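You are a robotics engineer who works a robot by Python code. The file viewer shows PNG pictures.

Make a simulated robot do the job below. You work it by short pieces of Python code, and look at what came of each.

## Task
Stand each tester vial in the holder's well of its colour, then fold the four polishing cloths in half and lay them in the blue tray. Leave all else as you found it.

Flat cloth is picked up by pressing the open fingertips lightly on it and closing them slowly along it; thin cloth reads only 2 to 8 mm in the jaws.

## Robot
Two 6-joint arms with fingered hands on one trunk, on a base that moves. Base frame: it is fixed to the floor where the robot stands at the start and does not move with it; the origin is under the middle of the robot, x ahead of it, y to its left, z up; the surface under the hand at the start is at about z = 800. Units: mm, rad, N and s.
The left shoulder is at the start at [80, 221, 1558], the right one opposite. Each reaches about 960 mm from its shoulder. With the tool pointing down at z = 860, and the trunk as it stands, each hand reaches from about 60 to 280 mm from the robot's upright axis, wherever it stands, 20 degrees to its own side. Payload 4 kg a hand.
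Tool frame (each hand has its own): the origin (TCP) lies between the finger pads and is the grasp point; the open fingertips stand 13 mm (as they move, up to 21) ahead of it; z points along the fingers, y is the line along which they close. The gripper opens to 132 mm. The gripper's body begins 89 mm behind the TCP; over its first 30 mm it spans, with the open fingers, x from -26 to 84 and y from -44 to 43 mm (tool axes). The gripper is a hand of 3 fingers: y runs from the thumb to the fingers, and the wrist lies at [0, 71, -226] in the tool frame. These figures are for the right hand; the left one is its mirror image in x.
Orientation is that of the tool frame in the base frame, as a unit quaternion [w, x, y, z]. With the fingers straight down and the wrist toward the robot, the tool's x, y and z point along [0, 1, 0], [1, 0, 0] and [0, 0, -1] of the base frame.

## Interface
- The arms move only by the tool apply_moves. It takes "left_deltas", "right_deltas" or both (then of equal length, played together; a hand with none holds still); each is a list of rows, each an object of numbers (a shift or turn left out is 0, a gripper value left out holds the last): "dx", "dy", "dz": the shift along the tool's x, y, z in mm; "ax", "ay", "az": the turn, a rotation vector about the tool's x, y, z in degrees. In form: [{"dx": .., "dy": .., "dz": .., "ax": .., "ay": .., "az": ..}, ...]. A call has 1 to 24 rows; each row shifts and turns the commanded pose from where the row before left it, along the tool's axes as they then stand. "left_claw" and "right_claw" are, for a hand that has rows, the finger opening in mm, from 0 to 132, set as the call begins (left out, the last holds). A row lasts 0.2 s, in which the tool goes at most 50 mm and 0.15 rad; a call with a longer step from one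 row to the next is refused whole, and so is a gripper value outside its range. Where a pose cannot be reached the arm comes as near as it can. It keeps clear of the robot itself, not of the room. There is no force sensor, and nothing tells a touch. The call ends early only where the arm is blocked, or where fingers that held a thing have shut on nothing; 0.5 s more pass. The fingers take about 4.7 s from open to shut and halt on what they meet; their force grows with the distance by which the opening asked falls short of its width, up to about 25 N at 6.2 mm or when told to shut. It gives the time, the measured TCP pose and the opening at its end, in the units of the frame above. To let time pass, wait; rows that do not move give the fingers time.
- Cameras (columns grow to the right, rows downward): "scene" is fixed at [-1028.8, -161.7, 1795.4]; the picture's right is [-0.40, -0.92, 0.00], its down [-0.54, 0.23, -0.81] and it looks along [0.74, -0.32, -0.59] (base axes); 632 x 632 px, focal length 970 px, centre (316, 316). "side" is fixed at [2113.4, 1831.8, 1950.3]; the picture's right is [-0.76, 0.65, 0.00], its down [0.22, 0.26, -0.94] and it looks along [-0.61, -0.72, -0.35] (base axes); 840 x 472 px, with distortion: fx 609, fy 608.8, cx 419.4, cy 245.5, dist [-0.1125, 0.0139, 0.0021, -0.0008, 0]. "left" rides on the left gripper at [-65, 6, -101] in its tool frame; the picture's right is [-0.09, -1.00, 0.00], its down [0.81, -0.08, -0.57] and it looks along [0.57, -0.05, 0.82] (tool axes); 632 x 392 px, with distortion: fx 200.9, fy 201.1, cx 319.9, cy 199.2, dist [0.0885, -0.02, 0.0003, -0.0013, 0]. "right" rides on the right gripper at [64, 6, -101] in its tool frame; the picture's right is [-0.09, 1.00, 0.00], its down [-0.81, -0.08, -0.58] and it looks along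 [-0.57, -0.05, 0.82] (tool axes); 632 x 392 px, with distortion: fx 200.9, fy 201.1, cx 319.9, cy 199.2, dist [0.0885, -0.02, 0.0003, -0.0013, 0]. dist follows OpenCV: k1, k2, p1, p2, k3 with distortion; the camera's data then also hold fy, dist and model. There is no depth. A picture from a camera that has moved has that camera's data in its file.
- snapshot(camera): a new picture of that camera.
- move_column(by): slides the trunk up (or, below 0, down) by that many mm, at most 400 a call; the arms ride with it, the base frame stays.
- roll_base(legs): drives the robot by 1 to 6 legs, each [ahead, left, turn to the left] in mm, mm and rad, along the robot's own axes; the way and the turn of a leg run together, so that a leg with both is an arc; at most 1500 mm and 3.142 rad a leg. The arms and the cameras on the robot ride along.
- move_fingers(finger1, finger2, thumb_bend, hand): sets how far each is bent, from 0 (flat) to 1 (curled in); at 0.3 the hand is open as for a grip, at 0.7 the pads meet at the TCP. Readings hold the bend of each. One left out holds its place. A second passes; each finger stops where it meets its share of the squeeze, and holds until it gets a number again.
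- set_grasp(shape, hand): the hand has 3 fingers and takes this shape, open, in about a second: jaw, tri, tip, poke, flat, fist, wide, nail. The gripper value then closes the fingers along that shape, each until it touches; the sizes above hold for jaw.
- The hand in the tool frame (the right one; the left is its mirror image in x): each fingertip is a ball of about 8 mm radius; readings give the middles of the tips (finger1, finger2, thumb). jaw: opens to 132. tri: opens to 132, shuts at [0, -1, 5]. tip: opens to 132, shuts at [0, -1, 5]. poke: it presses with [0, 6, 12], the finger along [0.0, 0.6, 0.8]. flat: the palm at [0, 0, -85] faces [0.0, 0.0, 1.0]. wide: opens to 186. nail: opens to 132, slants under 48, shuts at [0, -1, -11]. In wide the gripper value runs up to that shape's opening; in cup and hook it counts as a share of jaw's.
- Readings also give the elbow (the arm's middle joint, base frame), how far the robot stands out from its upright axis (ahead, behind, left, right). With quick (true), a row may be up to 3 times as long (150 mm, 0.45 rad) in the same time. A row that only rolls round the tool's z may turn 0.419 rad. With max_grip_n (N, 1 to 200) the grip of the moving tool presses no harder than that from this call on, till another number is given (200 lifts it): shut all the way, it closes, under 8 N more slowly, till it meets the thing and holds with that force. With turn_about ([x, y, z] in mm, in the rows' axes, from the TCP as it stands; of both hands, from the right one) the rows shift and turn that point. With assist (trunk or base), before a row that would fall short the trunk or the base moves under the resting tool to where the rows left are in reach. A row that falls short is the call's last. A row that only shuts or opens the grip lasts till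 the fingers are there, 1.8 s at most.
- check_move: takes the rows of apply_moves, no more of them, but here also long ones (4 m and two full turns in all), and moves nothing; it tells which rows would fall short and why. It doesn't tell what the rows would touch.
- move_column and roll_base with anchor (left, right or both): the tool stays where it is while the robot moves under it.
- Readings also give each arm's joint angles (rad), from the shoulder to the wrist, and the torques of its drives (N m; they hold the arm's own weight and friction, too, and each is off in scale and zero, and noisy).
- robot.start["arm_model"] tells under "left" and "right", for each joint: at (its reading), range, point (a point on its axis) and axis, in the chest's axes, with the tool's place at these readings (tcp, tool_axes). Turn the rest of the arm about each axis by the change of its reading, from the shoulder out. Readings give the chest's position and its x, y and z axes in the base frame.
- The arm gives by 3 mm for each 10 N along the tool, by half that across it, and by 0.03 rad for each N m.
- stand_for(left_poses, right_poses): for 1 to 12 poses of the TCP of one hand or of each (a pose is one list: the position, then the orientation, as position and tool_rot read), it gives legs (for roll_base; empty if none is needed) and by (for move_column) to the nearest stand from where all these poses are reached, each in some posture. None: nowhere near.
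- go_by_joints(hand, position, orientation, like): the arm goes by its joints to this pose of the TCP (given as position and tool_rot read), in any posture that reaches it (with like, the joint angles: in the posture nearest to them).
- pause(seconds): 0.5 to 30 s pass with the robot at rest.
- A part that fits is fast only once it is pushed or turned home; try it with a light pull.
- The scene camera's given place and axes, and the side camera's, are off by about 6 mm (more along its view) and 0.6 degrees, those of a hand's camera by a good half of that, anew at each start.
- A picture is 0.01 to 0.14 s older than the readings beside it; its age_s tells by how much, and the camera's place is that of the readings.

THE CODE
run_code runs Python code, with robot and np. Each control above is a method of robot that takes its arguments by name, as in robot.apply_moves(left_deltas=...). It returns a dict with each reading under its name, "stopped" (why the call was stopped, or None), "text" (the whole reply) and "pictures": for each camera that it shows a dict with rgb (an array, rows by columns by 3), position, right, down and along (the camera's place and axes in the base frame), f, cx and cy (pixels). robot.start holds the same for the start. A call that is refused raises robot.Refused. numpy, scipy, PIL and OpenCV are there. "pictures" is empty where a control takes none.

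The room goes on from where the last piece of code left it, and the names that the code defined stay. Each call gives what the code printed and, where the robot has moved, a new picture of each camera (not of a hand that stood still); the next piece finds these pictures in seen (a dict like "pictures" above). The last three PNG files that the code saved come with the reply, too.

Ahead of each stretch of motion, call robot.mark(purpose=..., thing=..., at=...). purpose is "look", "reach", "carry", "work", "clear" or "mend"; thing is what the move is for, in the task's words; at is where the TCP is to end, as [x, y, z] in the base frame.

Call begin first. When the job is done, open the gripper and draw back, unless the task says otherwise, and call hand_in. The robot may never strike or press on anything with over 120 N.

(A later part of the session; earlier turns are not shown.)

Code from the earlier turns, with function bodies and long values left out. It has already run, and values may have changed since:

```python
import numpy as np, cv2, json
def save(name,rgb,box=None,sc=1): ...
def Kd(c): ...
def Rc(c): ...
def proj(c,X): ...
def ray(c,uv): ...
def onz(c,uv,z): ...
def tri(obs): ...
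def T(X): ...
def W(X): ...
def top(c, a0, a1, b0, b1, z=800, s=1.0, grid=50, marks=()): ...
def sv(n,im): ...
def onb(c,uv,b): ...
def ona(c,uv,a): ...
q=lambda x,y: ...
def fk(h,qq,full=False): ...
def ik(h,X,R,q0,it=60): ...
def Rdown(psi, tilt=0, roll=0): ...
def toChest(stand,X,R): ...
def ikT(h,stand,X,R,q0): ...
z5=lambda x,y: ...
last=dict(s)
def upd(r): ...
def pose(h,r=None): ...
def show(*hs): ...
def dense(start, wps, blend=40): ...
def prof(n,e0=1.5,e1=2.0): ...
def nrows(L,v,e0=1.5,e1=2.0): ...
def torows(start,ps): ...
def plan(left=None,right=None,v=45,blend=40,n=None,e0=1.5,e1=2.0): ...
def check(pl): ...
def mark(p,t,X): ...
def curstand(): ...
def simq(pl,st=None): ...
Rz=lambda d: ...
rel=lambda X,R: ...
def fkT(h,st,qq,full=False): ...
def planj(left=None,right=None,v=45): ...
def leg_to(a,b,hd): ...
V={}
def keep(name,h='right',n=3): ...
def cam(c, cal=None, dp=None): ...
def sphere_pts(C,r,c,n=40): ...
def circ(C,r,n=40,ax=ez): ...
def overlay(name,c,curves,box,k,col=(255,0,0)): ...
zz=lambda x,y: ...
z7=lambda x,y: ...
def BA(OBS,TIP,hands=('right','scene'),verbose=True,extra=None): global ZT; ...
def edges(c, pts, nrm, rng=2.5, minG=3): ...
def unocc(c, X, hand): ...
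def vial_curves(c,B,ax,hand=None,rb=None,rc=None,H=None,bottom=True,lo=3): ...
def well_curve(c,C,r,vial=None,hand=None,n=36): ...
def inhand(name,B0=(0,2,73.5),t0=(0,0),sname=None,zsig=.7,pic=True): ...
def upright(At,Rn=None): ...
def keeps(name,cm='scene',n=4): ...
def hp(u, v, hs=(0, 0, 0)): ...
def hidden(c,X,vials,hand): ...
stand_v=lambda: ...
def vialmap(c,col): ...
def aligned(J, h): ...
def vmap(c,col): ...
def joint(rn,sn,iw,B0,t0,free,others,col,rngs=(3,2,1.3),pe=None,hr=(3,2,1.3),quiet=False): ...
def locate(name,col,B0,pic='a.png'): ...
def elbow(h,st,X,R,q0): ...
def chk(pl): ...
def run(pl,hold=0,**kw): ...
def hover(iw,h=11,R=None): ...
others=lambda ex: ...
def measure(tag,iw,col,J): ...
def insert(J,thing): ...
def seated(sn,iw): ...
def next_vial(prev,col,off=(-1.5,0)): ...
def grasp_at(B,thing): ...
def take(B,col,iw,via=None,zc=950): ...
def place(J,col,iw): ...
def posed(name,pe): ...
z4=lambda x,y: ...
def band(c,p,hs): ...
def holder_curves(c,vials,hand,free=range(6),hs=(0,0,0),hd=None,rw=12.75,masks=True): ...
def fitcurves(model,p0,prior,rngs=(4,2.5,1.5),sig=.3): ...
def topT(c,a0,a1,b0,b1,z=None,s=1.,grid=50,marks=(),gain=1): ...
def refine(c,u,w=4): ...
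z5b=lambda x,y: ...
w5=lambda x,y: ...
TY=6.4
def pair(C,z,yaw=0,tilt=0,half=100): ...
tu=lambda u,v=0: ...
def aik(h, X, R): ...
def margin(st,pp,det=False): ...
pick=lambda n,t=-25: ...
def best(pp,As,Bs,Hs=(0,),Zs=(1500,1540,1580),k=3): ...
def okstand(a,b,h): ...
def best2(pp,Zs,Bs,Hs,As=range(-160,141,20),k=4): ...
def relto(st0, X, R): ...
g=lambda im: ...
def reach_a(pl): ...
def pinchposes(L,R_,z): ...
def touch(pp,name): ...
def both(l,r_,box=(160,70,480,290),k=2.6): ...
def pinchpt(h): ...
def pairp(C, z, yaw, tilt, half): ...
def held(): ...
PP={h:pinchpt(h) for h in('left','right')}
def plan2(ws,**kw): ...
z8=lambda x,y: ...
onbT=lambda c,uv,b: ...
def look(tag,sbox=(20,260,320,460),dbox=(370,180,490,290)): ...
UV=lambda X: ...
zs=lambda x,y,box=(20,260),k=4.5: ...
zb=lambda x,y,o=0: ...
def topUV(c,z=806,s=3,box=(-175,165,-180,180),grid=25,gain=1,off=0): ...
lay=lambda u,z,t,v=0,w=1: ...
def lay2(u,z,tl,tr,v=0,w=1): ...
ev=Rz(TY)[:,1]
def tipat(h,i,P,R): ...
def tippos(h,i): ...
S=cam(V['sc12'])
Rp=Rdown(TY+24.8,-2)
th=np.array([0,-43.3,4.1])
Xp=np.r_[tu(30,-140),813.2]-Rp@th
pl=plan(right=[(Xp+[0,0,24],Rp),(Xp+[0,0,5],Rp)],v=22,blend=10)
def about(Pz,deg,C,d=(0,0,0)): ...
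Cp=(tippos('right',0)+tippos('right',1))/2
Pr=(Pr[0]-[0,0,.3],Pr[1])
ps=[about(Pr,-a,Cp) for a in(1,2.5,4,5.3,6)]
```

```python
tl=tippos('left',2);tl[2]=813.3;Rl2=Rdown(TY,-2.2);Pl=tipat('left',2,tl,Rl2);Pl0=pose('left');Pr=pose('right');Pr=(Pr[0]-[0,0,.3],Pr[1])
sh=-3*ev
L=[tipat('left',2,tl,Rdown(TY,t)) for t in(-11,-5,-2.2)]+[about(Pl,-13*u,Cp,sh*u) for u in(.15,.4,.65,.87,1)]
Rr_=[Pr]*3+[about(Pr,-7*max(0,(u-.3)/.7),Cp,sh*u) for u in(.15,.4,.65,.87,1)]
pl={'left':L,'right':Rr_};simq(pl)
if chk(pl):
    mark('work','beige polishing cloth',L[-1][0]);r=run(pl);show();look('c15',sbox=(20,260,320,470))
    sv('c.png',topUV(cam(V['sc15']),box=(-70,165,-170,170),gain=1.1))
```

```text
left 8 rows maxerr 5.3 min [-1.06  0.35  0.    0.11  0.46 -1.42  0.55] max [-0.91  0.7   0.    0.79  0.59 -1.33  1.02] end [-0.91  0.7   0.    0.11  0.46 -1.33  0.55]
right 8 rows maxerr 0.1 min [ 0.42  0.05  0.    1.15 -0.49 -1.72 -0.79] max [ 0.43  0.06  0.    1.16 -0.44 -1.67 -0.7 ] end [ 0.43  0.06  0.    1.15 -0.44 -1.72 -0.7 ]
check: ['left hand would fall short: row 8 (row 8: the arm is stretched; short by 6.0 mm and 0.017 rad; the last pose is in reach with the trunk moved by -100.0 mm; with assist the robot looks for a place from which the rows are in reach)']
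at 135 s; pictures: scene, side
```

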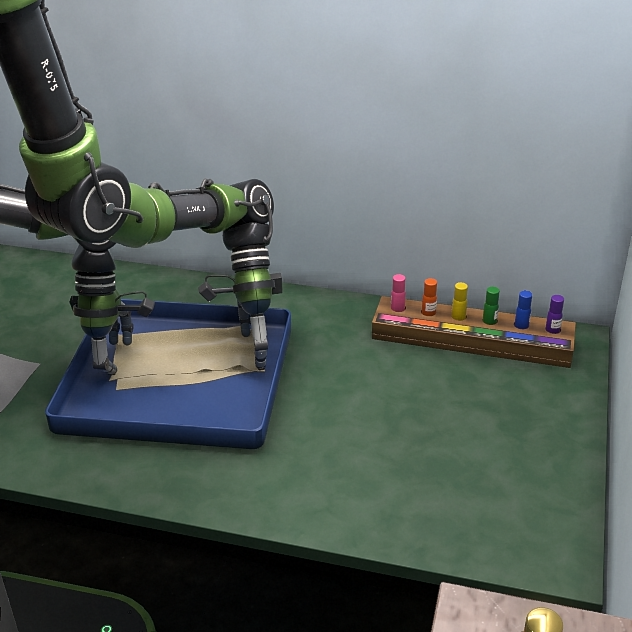

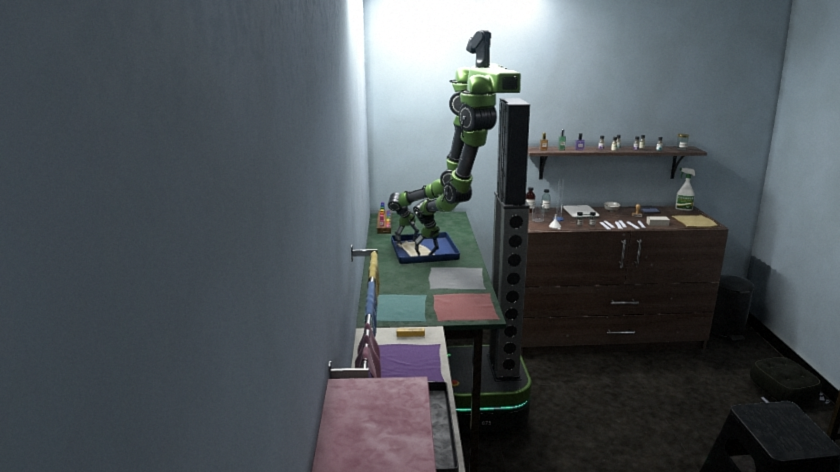

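```python
show()
look('k0')
```

```text
left T [ 404.4  -125.89  827.5 ] y [95.5 11.  27.6] z [ 27.5   2.5 -96.1] grip 42.2 q [-1.1   0.28  0.    0.91  0.4  -1.36  1.09]
right T [ 484.37 -340.27  819.8 ] y [90.3 42.8  3. ] z [   2.8    1.2 -100. ] grip 69.6 q [ 0.41  0.05  0.    1.17 -0.49 -1.68 -0.79]
t 134.9 robot [128.01  55.4 ] 0.5734053321142255 chest z 1574.6
at 135 s; pictures: a.png, b.png, c.png
```

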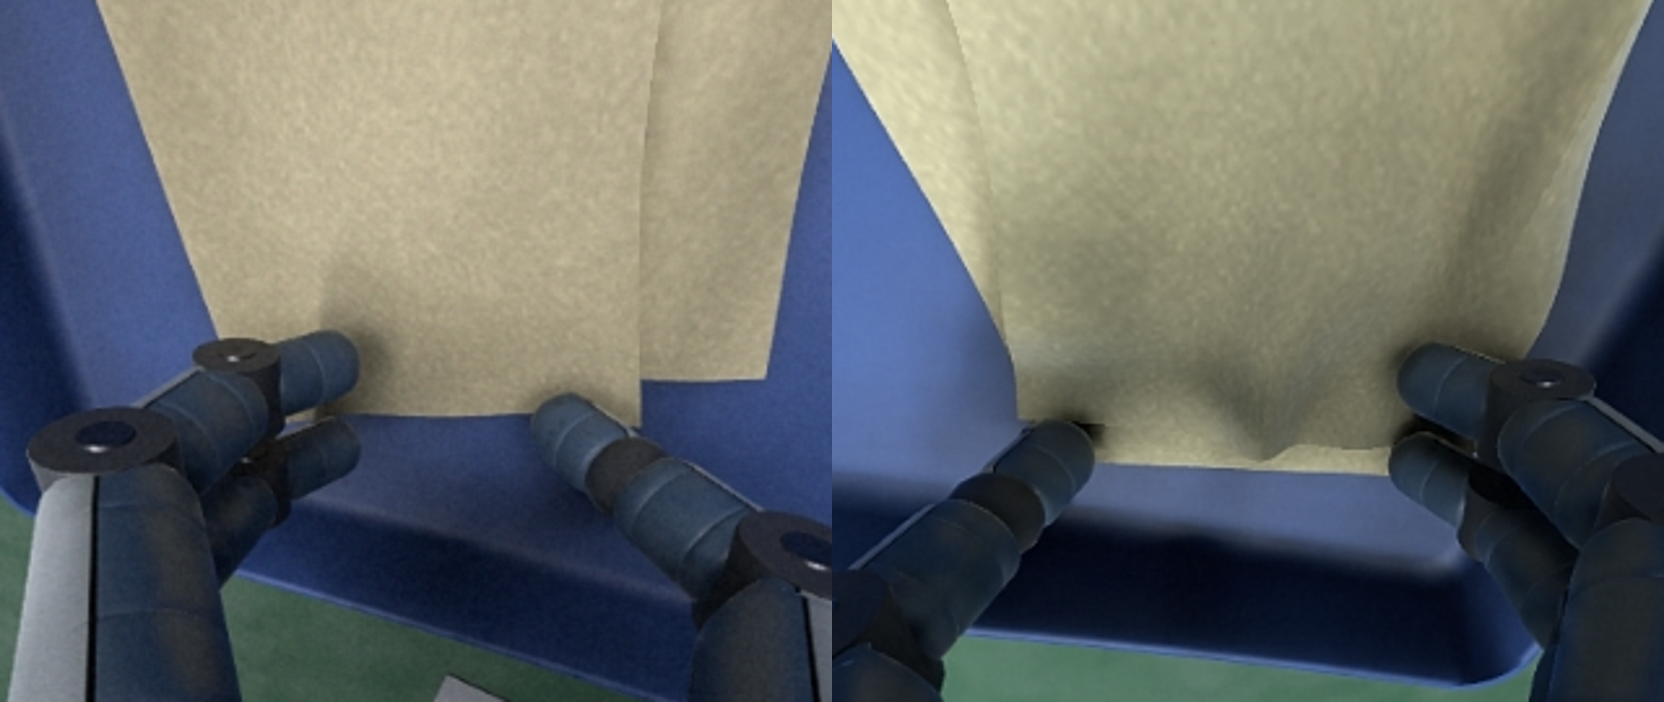

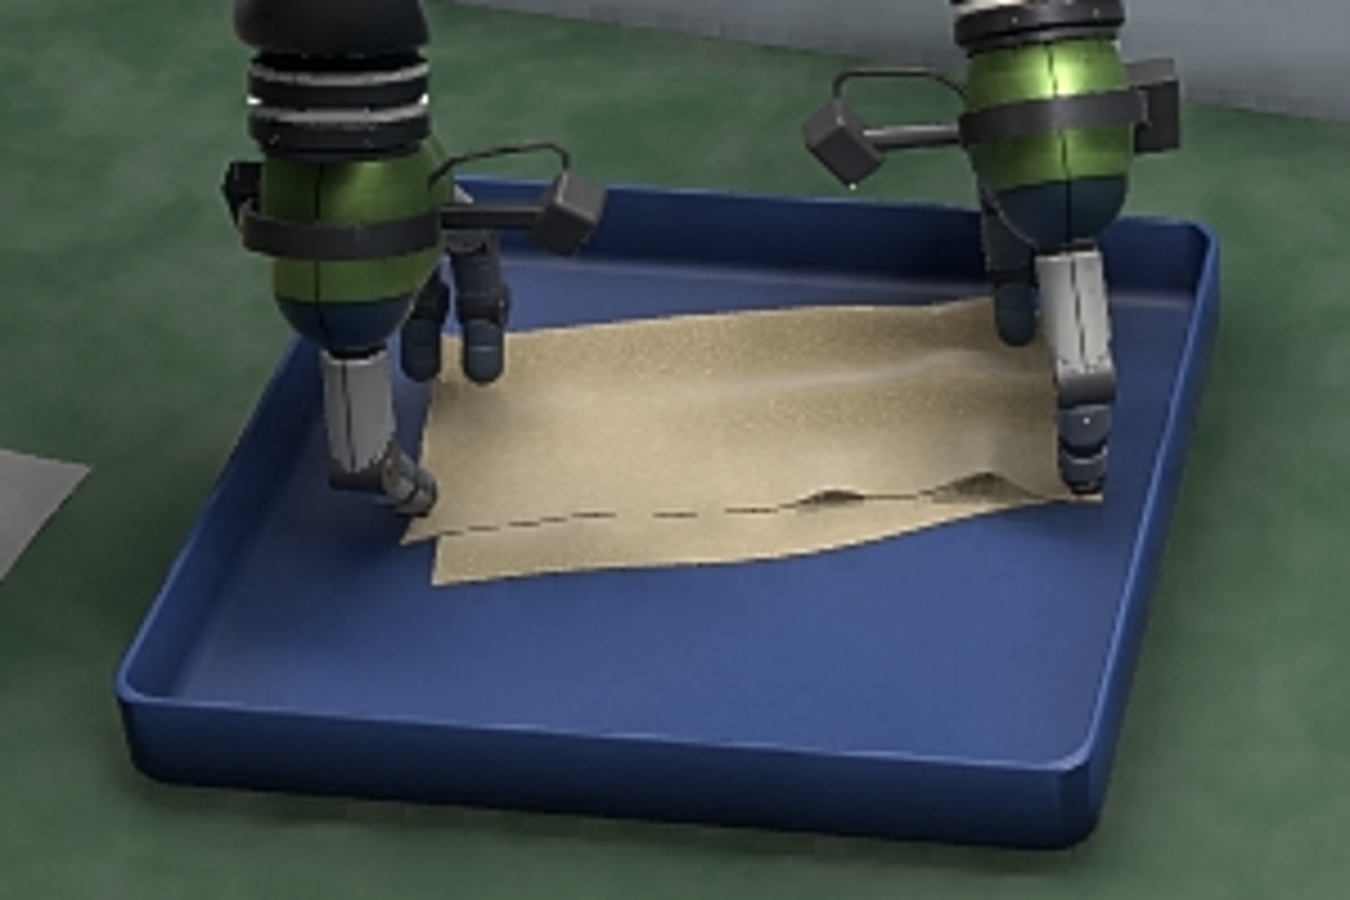

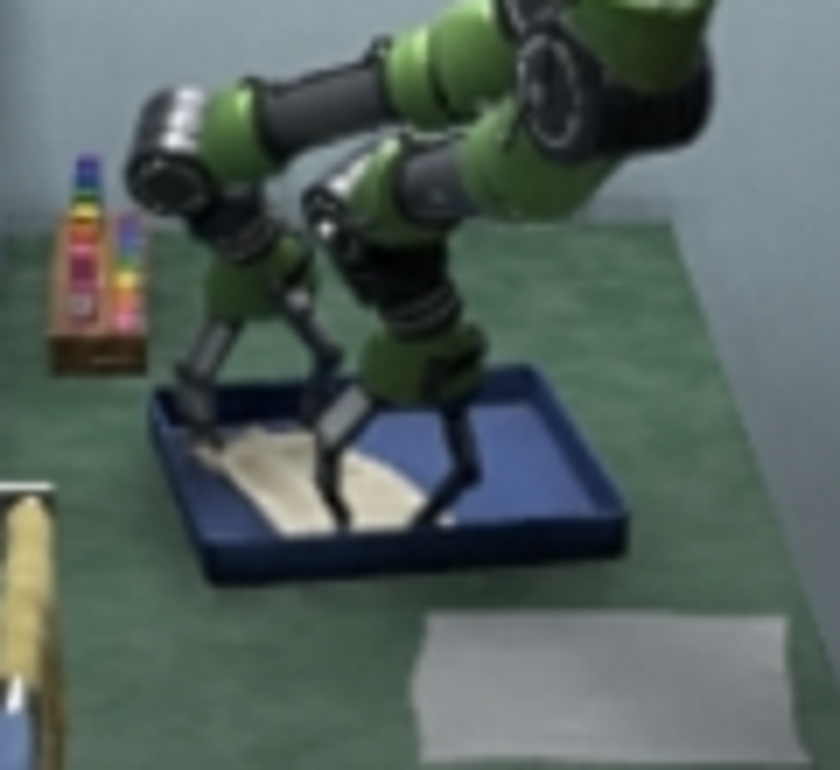

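```python
print('Cp',UV(np.r_[Cp[:2],0]),'sh',sh)
for h in('left','right'):
    print(h,[UV(tippos(h,i))[0] for i in range(3)])
th=tippos('left',2)
def sq(deg,degr):
    Pl=tipat('left',2,th+[0,0,.3],Rdown(TY,-2.6))
    Pm=tipat('left',2,th+[0,0,.1],Rdown(TY,-9))
    Pr=pose('right')
    us=[0.08,.25,.48,.72,.91,1]
    L=[Pm,Pl,Pl]+[about(Pl,deg*u,Cp,sh*u) for u in us]
    R_=[Pr,Pr,Pr]+[about(Pr,degr*max(0,(u*abs(deg)-6)/(abs(deg)-6)),Cp,sh*u) for u in us]
    return {'left':L,'right':R_}
for d in(-11,-10,-9):
    pl=sq(d,d+6);print(d,chk(pl))
    X,R=pl['left'][-1];print([UV(X+R@np.array(t))[0] for t in last['left_fingertips']])
    X,R=pl['right'][-1];print([UV(X+R@np.array(t))[0] for t in last['right_fingertips']])
sv('a.png',topUV(cam(V['sk0'])))
```

```text
Cp [[ 108.1 -103.5    0. ]] sh [ 0.33 -2.98 -0.  ]
left [array([ 41. ,  92.6, 830.7]), array([ 40.1, 116.5, 829.9]), array([-15.4, 104. , 815.2])]
right [array([104.3, -91.9, 816.1]), array([ 112.2, -115. ,  816. ]), array([  26.3, -131.8,  814.9])]
check: ok
-11 True
[array([ 81.6,  98.2, 817.4]), array([ 85.2, 122. , 816.9]), array([ 26.5, 120.8, 815.5])]
[array([105.3, -94.6, 816.1]), array([ 111.2, -118.4,  816. ]), array([  24.1, -127.5,  814.9])]
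check: ok
-10 True
[array([ 78. ,  97.7, 817.4]), array([ 81.2, 121.5, 816.9]), array([ 22.5, 119.3, 815.5])]
[array([105.1, -94.6, 816.1]), array([ 111.4, -118.3,  816. ]), array([  24.5, -129. ,  814.9])]
check: ok
-9 True
[array([ 74.5,  97.2, 817.4]), array([ 77.2, 121. , 816.9]), array([ 18.6, 117.8, 815.5])]
[array([104.9, -94.7, 816.1]), array([ 111.6, -118.2,  816. ]), array([  24.9, -130.5,  814.9])]
at 135 s; pictures: scene, side, a.png
```

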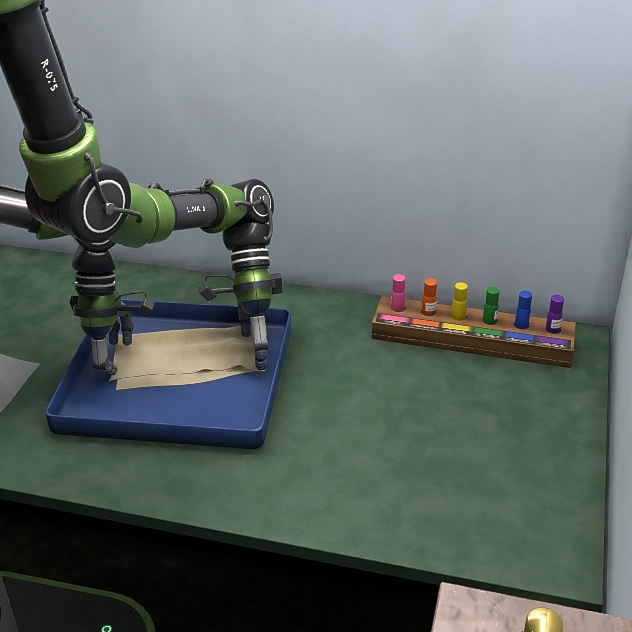

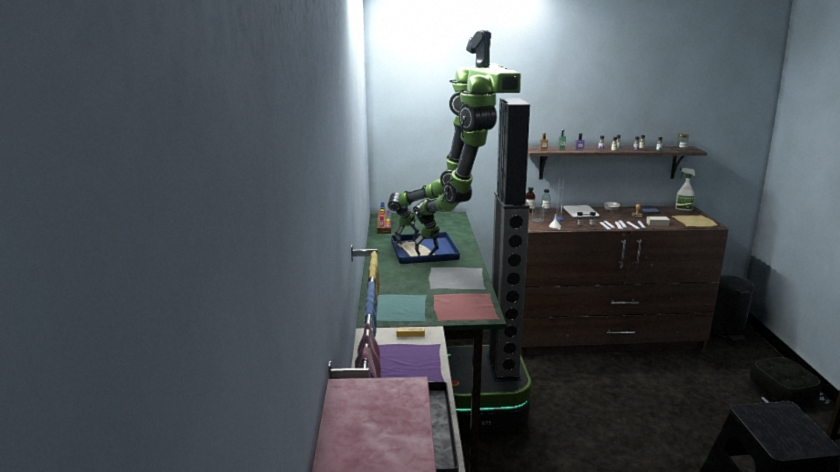

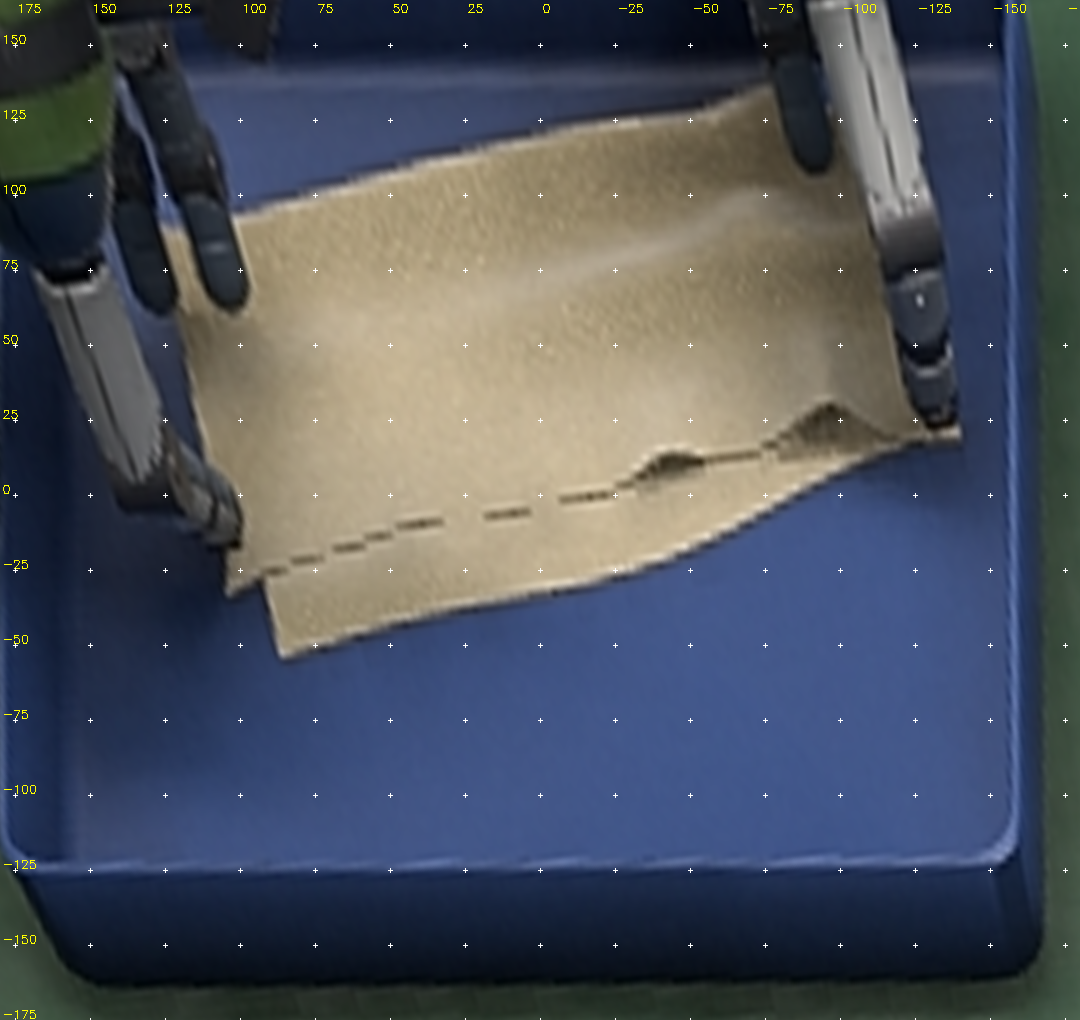

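```python
def sq(deg,degr,tl=-1.2):
    Pl=tipat('left',2,th+[0,0,0],Rdown(TY,tl))
    Pm=tipat('left',2,th+[0,0,0],Rdown(TY,-8))
    Pr=pose('right')
    us=[0.08,.25,.48,.72,.91,1]
    L=[Pm,Pl,Pl]+[about(Pl,deg*u,Cp,sh*u) for u in us]
    R_=[Pr,Pr,Pr]+[about(Pr,degr*max(0,(u*abs(deg)-6)/(abs(deg)-6)),Cp,sh*u) for u in us]
    return {'left':L,'right':R_}
for d in(-11,-10,-9):
    pl=sq(d,d+6)
    if chk(pl):
        mark('work','beige polishing cloth',pl['left'][-1][0])
        r=run(pl);print(d);show();break
for h in('left','right'):
    print(h,[UV(tippos(h,i))[0] for i in range(3)])
look('k1');sv('c.png',topUV(cam(V['sk1'])))
```

```text
check: ok
-11
left T [ 444.49 -109.55  818.7 ] y [99.7 -7.   2.8] z [   2.9    0.3 -100. ] grip 25.7 q [-0.91  0.63  0.    0.25  0.48 -1.39  0.63]
right T [ 483.37 -340.28  819.5 ] y [93.8 34.5  2.7] z [   2.6    0.9 -100. ] grip 69.0 q [ 0.42  0.06  0.    1.16 -0.45 -1.72 -0.72]
t 137.3 robot [128.01  55.4 ] 0.5161095526011432 chest z 1574.6
left [array([ 69.9, 100.7, 815.8]), array([ 74. , 125. , 815.1]), array([ 34.8, 119.8, 814.7])]
right [array([105.4, -95.2, 815.7]), array([ 111.3, -118.9,  815.6]), array([  24.2, -127.9,  814.7])]
at 137 s; pictures: scene, right, left, side, a.png, b.png, c.png
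```

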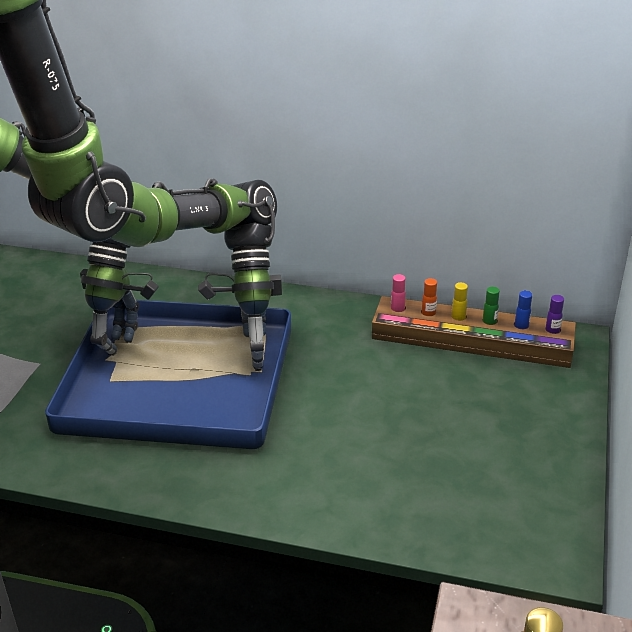

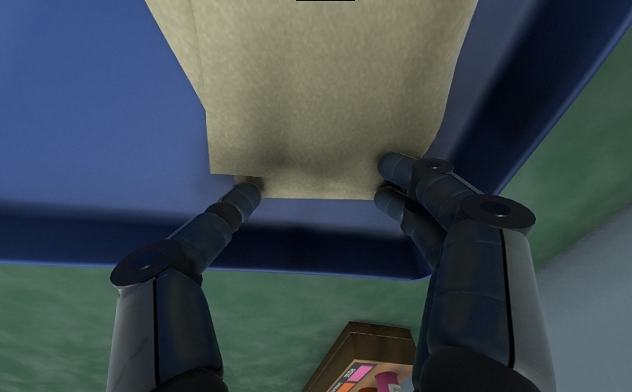

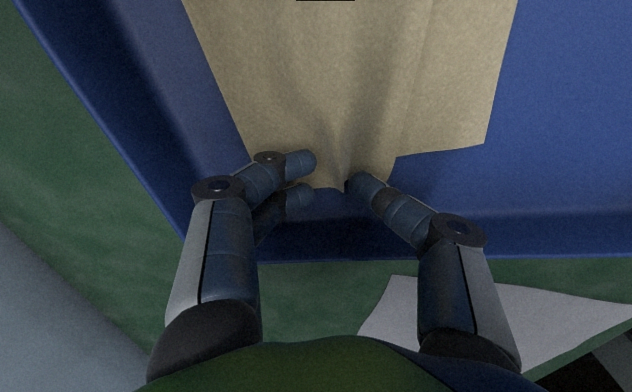

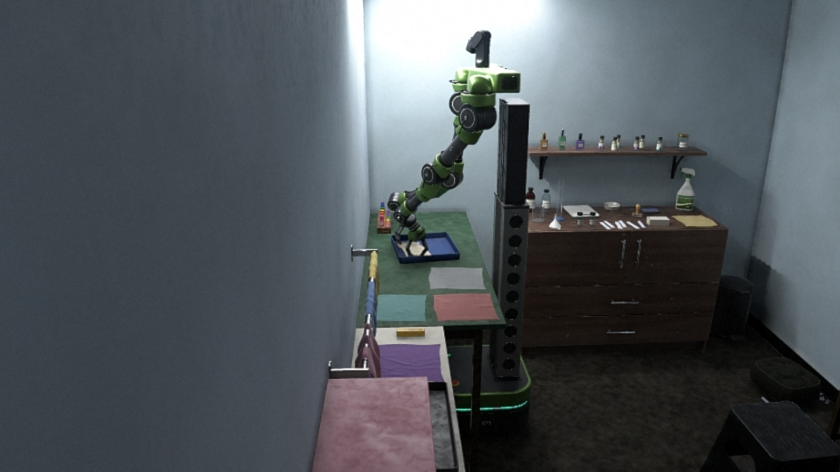

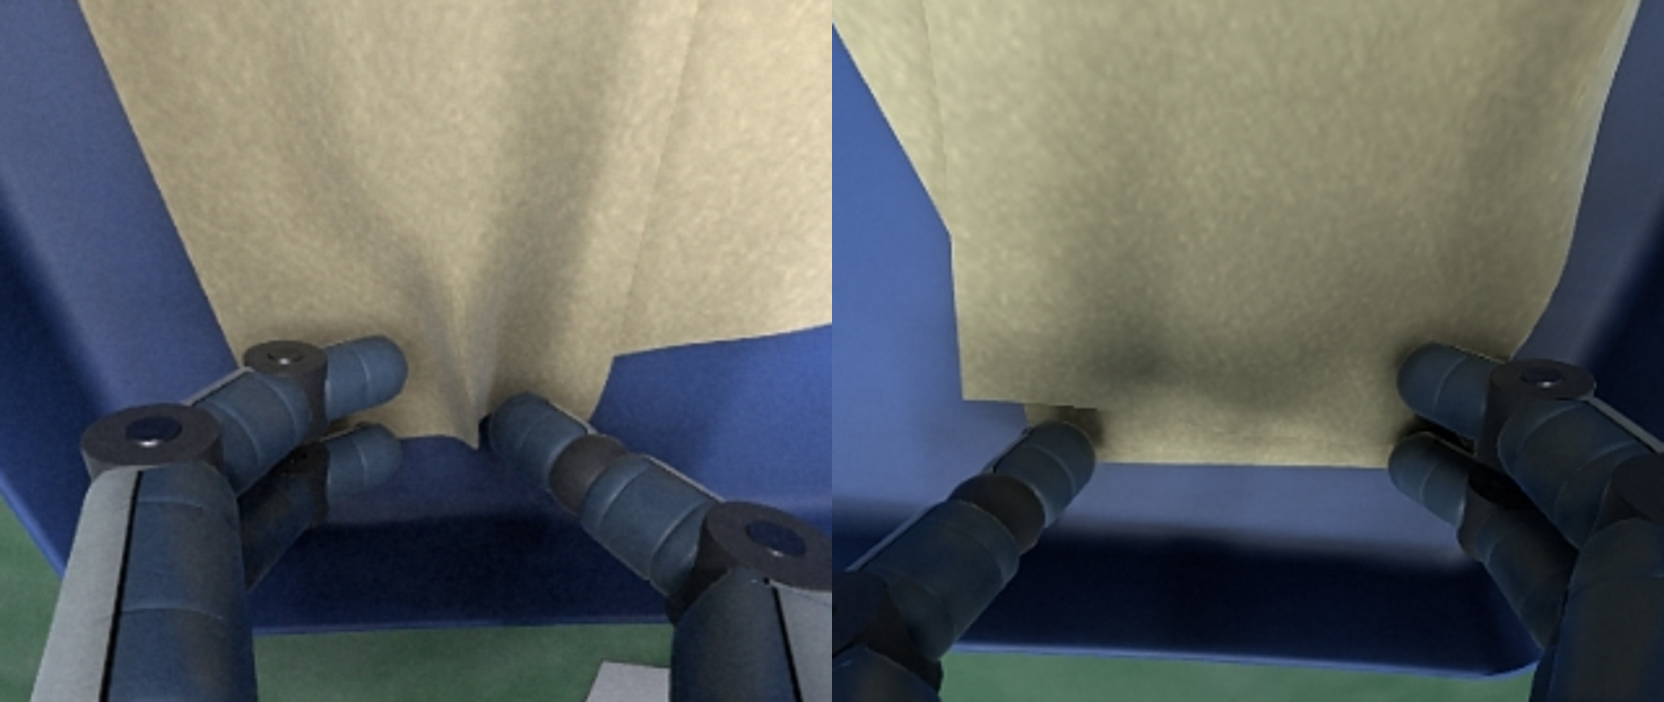

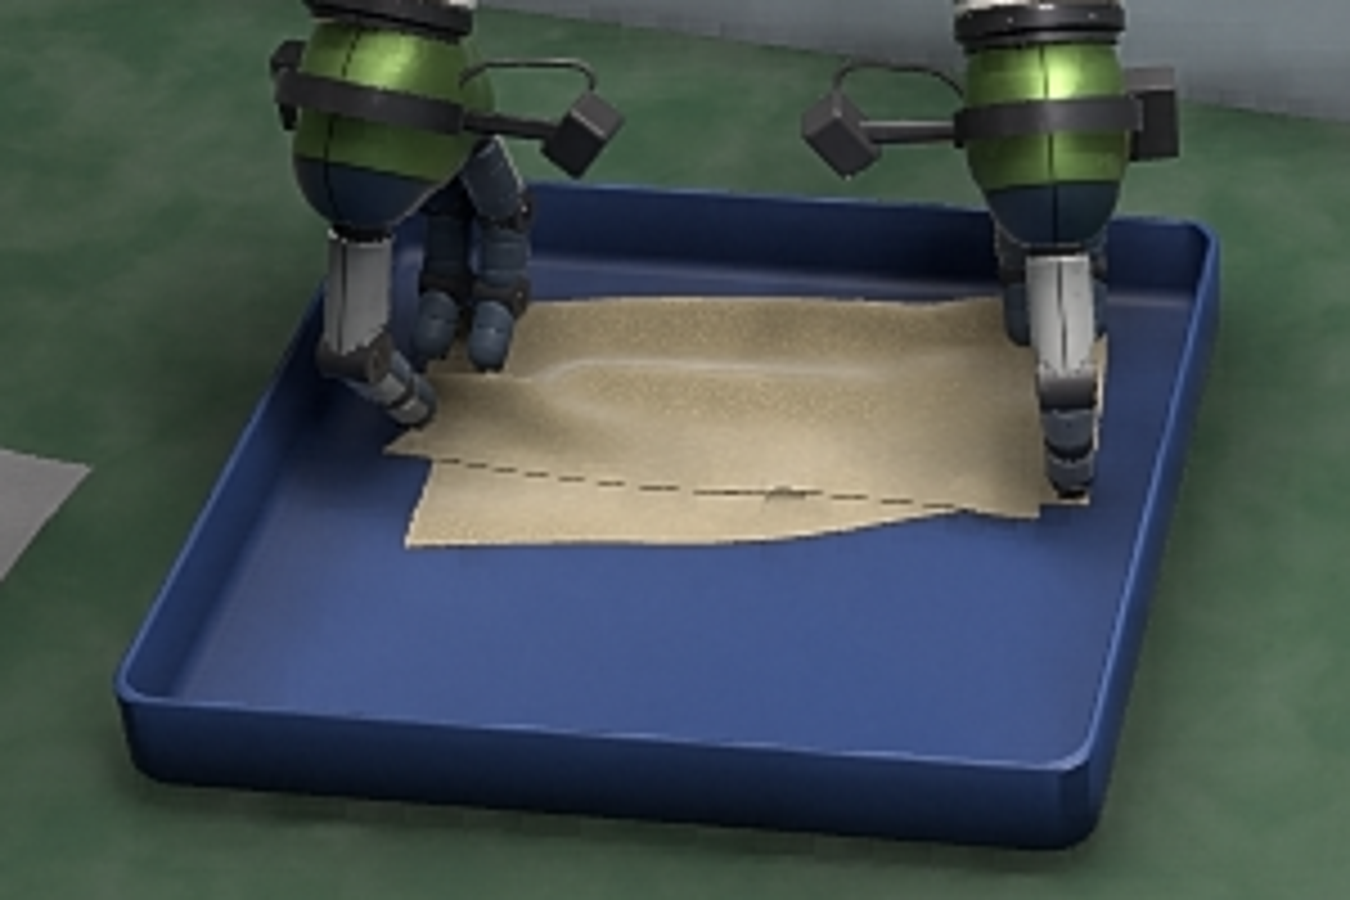

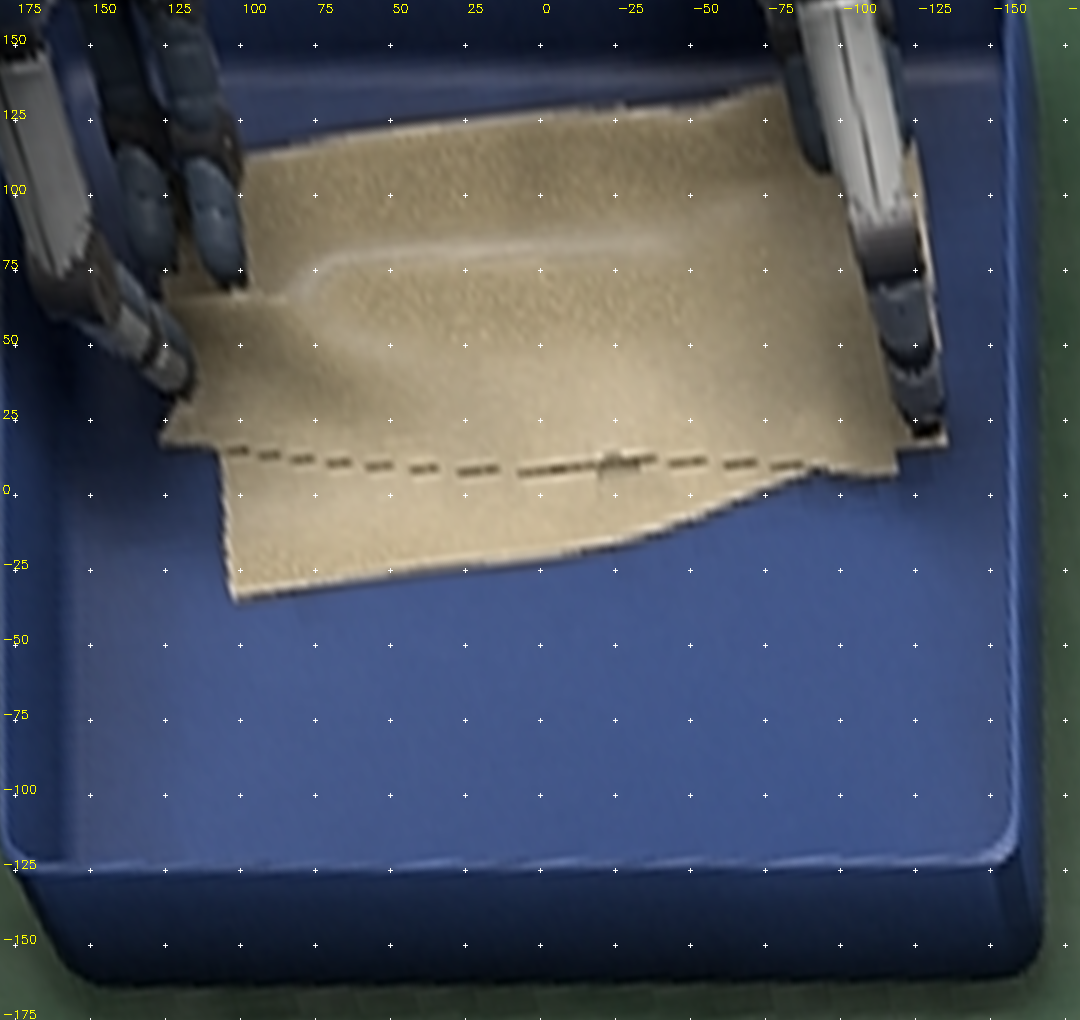

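```python
X,R=pose('left');yawL=np.degrees(np.arctan2(R[1,1],R[0,1]));print(yawL,last['left_fingertips'])
th=tippos('left',2)
P1=tipat('left',2,th,Rdown(yawL,-7))
pl={'left':[P1]}
mark('mend','beige polishing cloth',P1[0])
r=run(pl,hold=5,left_claw=0,max_grip_n=20);show()
print([UV(tippos('left',i))[0] for i in range(3)])
look('k2');sv('c.png',topUV(cam(V['sk2'])))
```

```text
-4.034076402342787 [[-12.3, 18.6, 3.4], [12.3, 18.2, 4.2], [0.1, -19.4, 3.4]]
left T [ 443.2  -108.02  819.9 ] y [99.  -7.1 12. ] z [ 11.9  -0.6 -99.3] grip 4.0 q [-0.95  0.44  0.    0.63  0.43 -1.48  0.74]
right T [ 483.25 -340.12  819.7 ] y [93.8 34.5  2.7] z [   2.6    0.9 -100. ] grip 70.0 q [ 0.42  0.06  0.    1.16 -0.45 -1.72 -0.72]
t 139.2 robot [128.01  55.4 ] 0.5734053321142255 chest z 1574.6
[array([ 57.3, 104.8, 816.5]), array([ 57. , 128.9, 818.3]), array([ 49.8, 118.5, 819.1])]
at 139 s; pictures: scene, left, side, a.png, b.png, c.png
```

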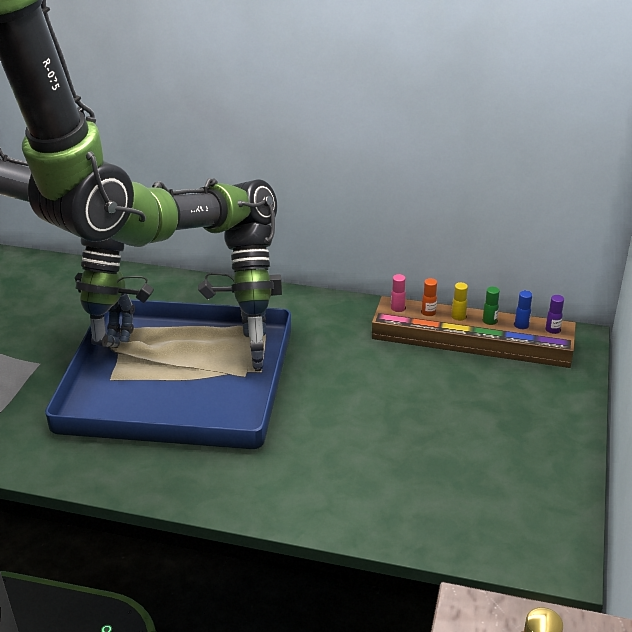

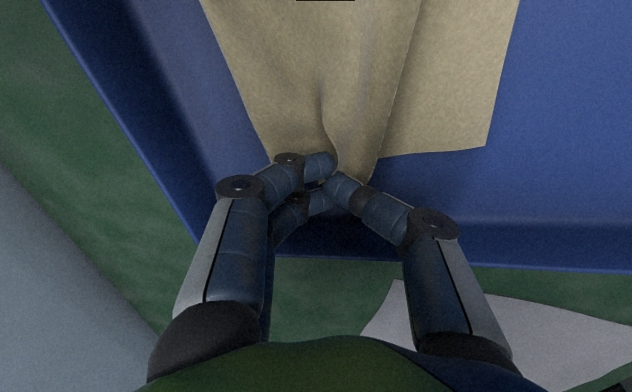

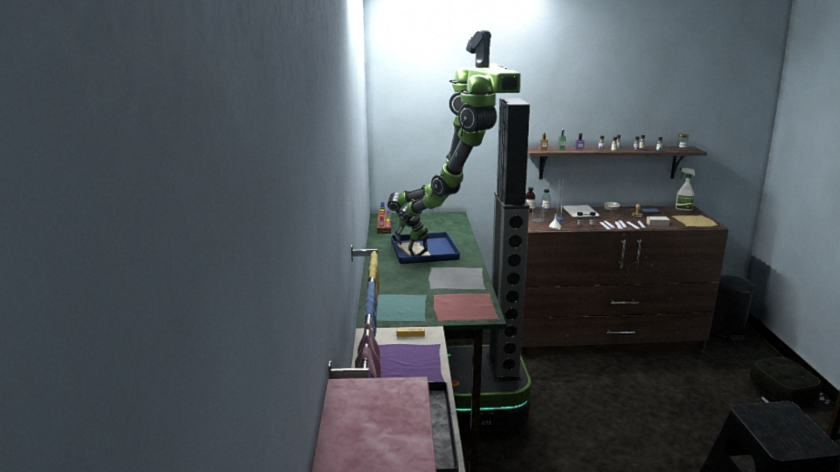

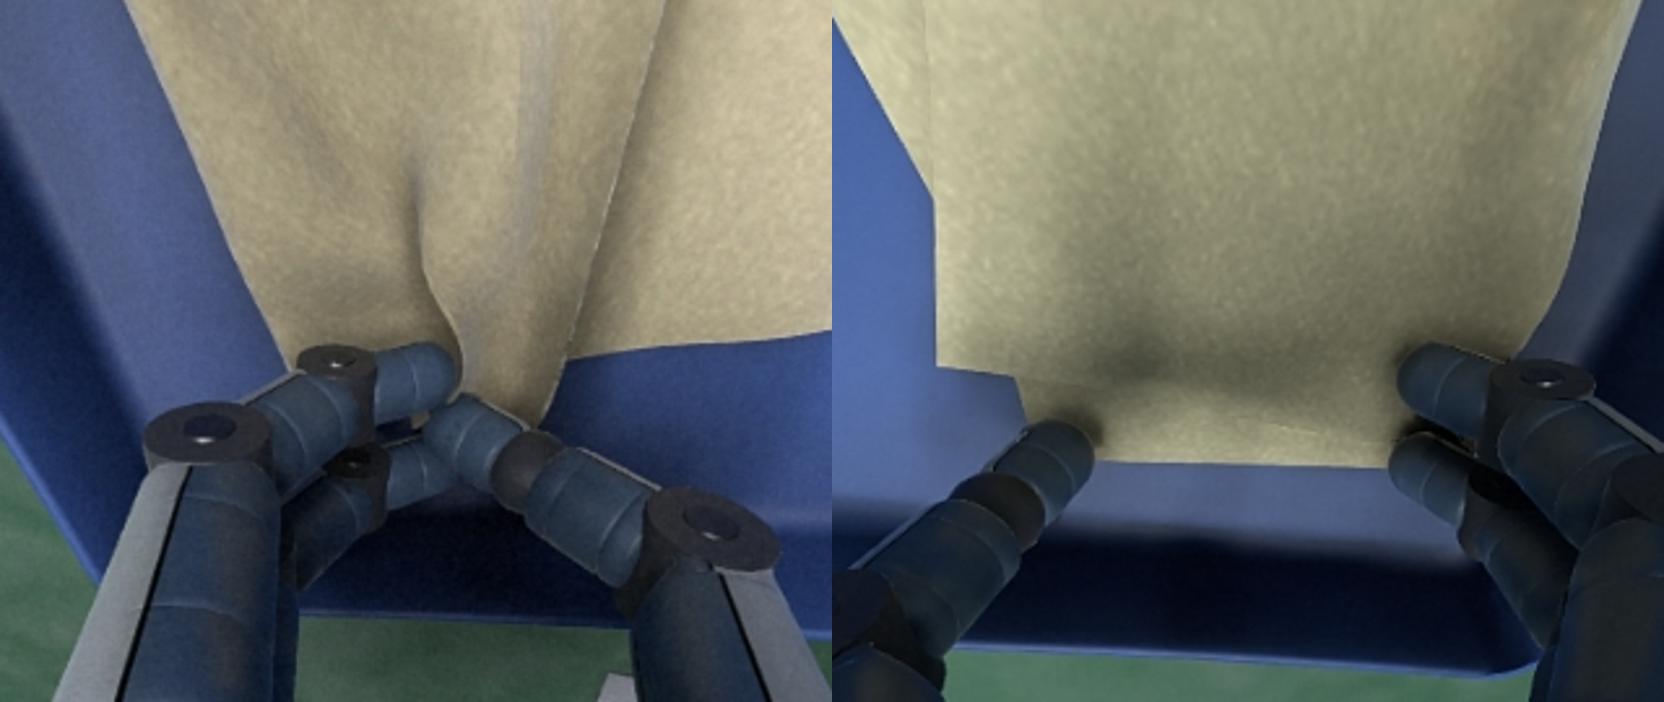

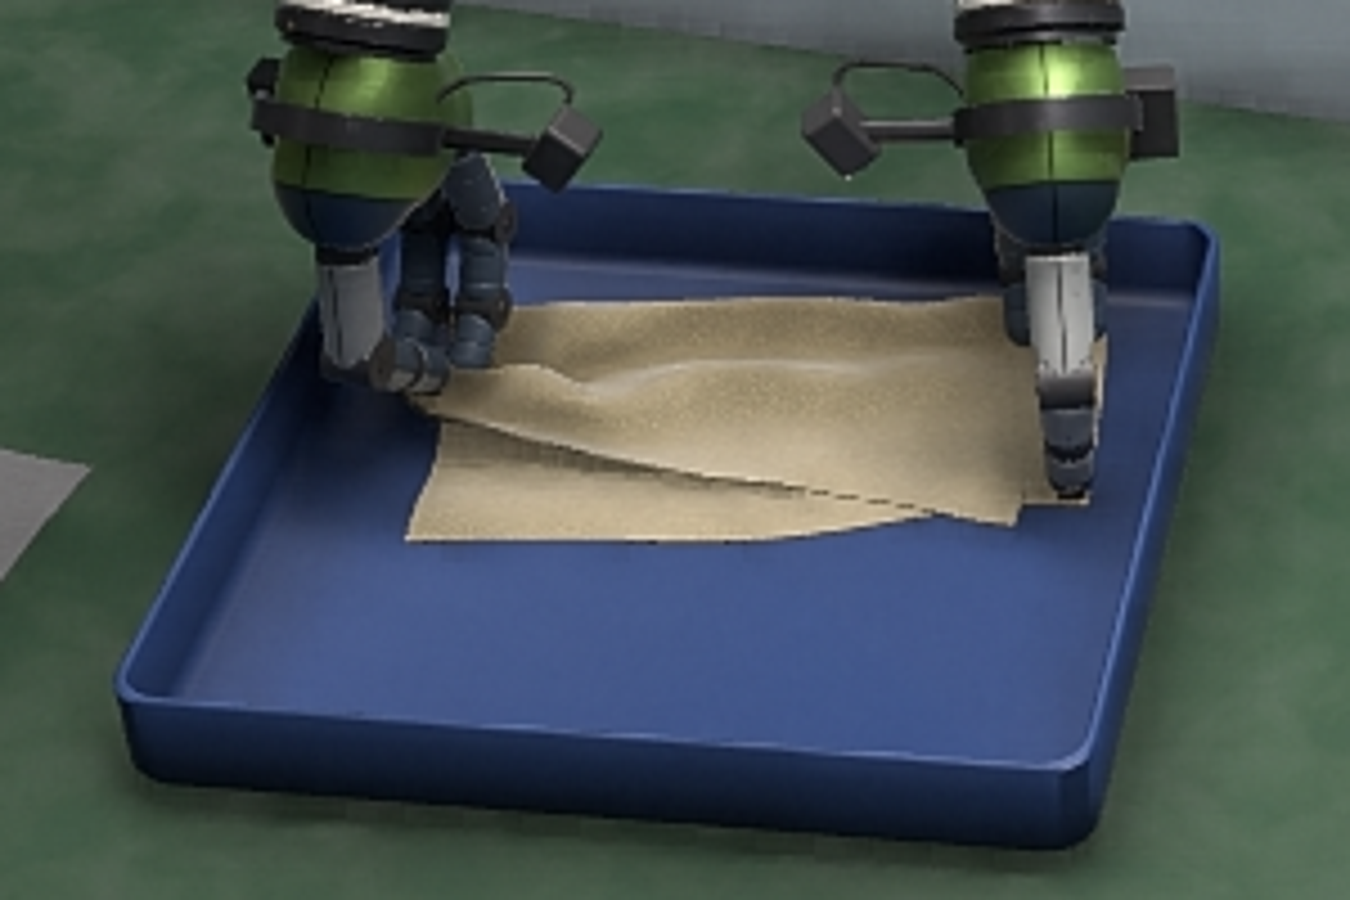

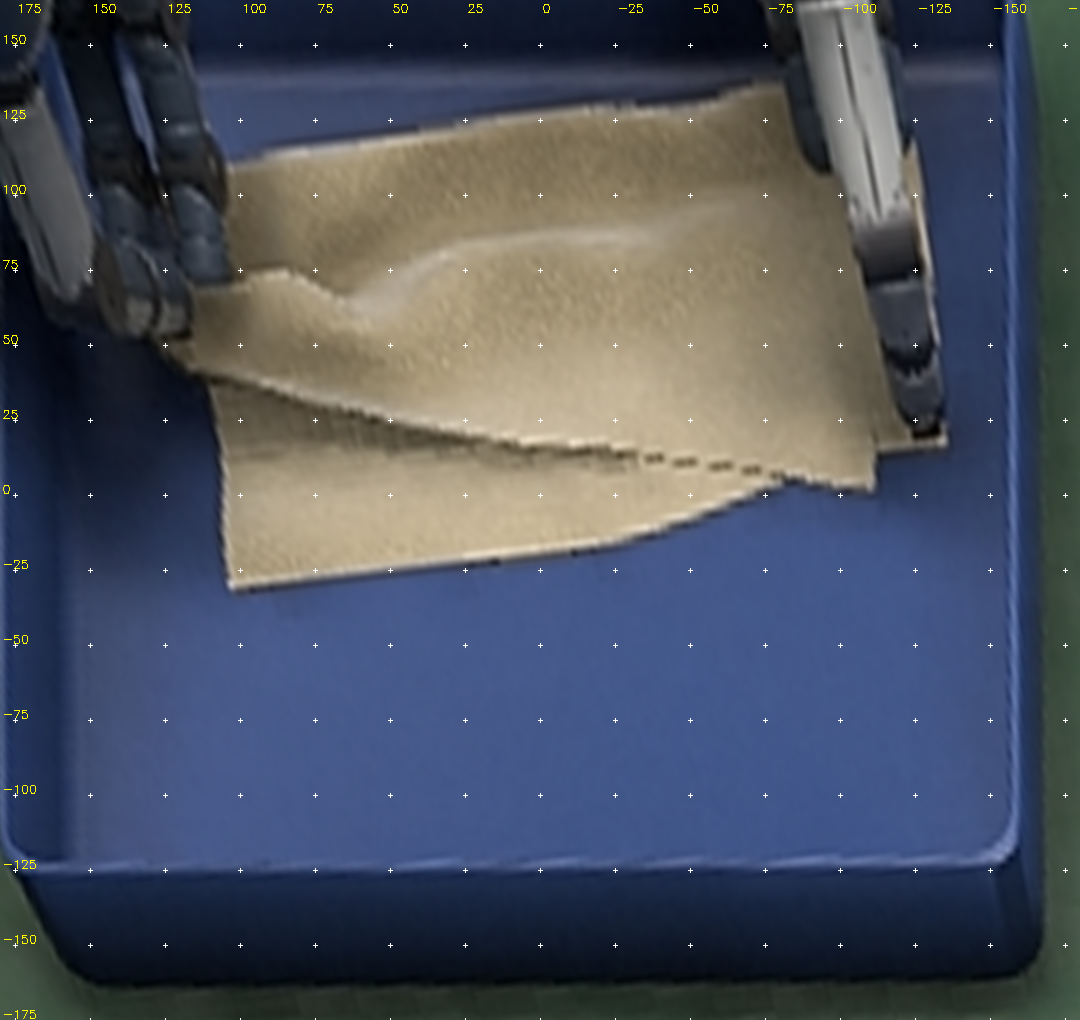

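```python
PP['left']=pinchpt('left')
X,R=pose('left');p0=X+R@PP['left'];print(UV(p0),PP['left'])
def lp(u,v,z,yaw,tilt):
    R=Rdown(yaw,tilt);return (np.r_[tu(u,v),z]-R@PP['left'],R)
pl=plan(left=[lp(42,115,836,0,-5),lp(12,106,842,6,-1),lp(-8,102,834,9,0)],v=16,blend=12)
print(len(pl['left']));simq(pl)
if chk(pl):
    mark('mend','beige polishing cloth',pl['left'][-1][0])
    r=run(pl,left_claw=0);show()
    print([UV(tippos('left',i))[0] for i in range(3)])
    look('k3');sv('c.png',topUV(cam(V['sk3'])))
```

```text
[[ 53.5 117.7 818.3]] [0.   0.62 1.72]
8
left 8 rows maxerr 0.2 min [-1.02  0.38  0.    0.62  0.45 -1.54  0.75] max [-0.95  0.45  0.    0.77  0.64 -1.48  0.99] end [-1.02  0.38  0.    0.76  0.64 -1.48  0.99]
check: ok
left T [ 383.64 -131.14  835.4 ] y [98.7 15.9  0. ] z [   0.    0. -100.] grip 3.0 q [-1.01  0.36  0.    0.79  0.64 -1.49  1.  ]
right T [ 483.11 -340.1   819.6 ] y [93.8 34.5  2.7] z [   2.6    0.9 -100. ] grip 69.6 q [ 0.42  0.06  0.    1.16 -0.45 -1.72 -0.72]
t 141.3 robot [128.01  55.4 ] 0.5734053321142255 chest z 1574.6
[array([ -2. ,  89.8, 831.2]), array([ -7.7, 113.2, 833.5]), array([-12.1, 101.5, 835. ])]
at 141 s; pictures: scene, left, side, a.png, b.png, c.png
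```

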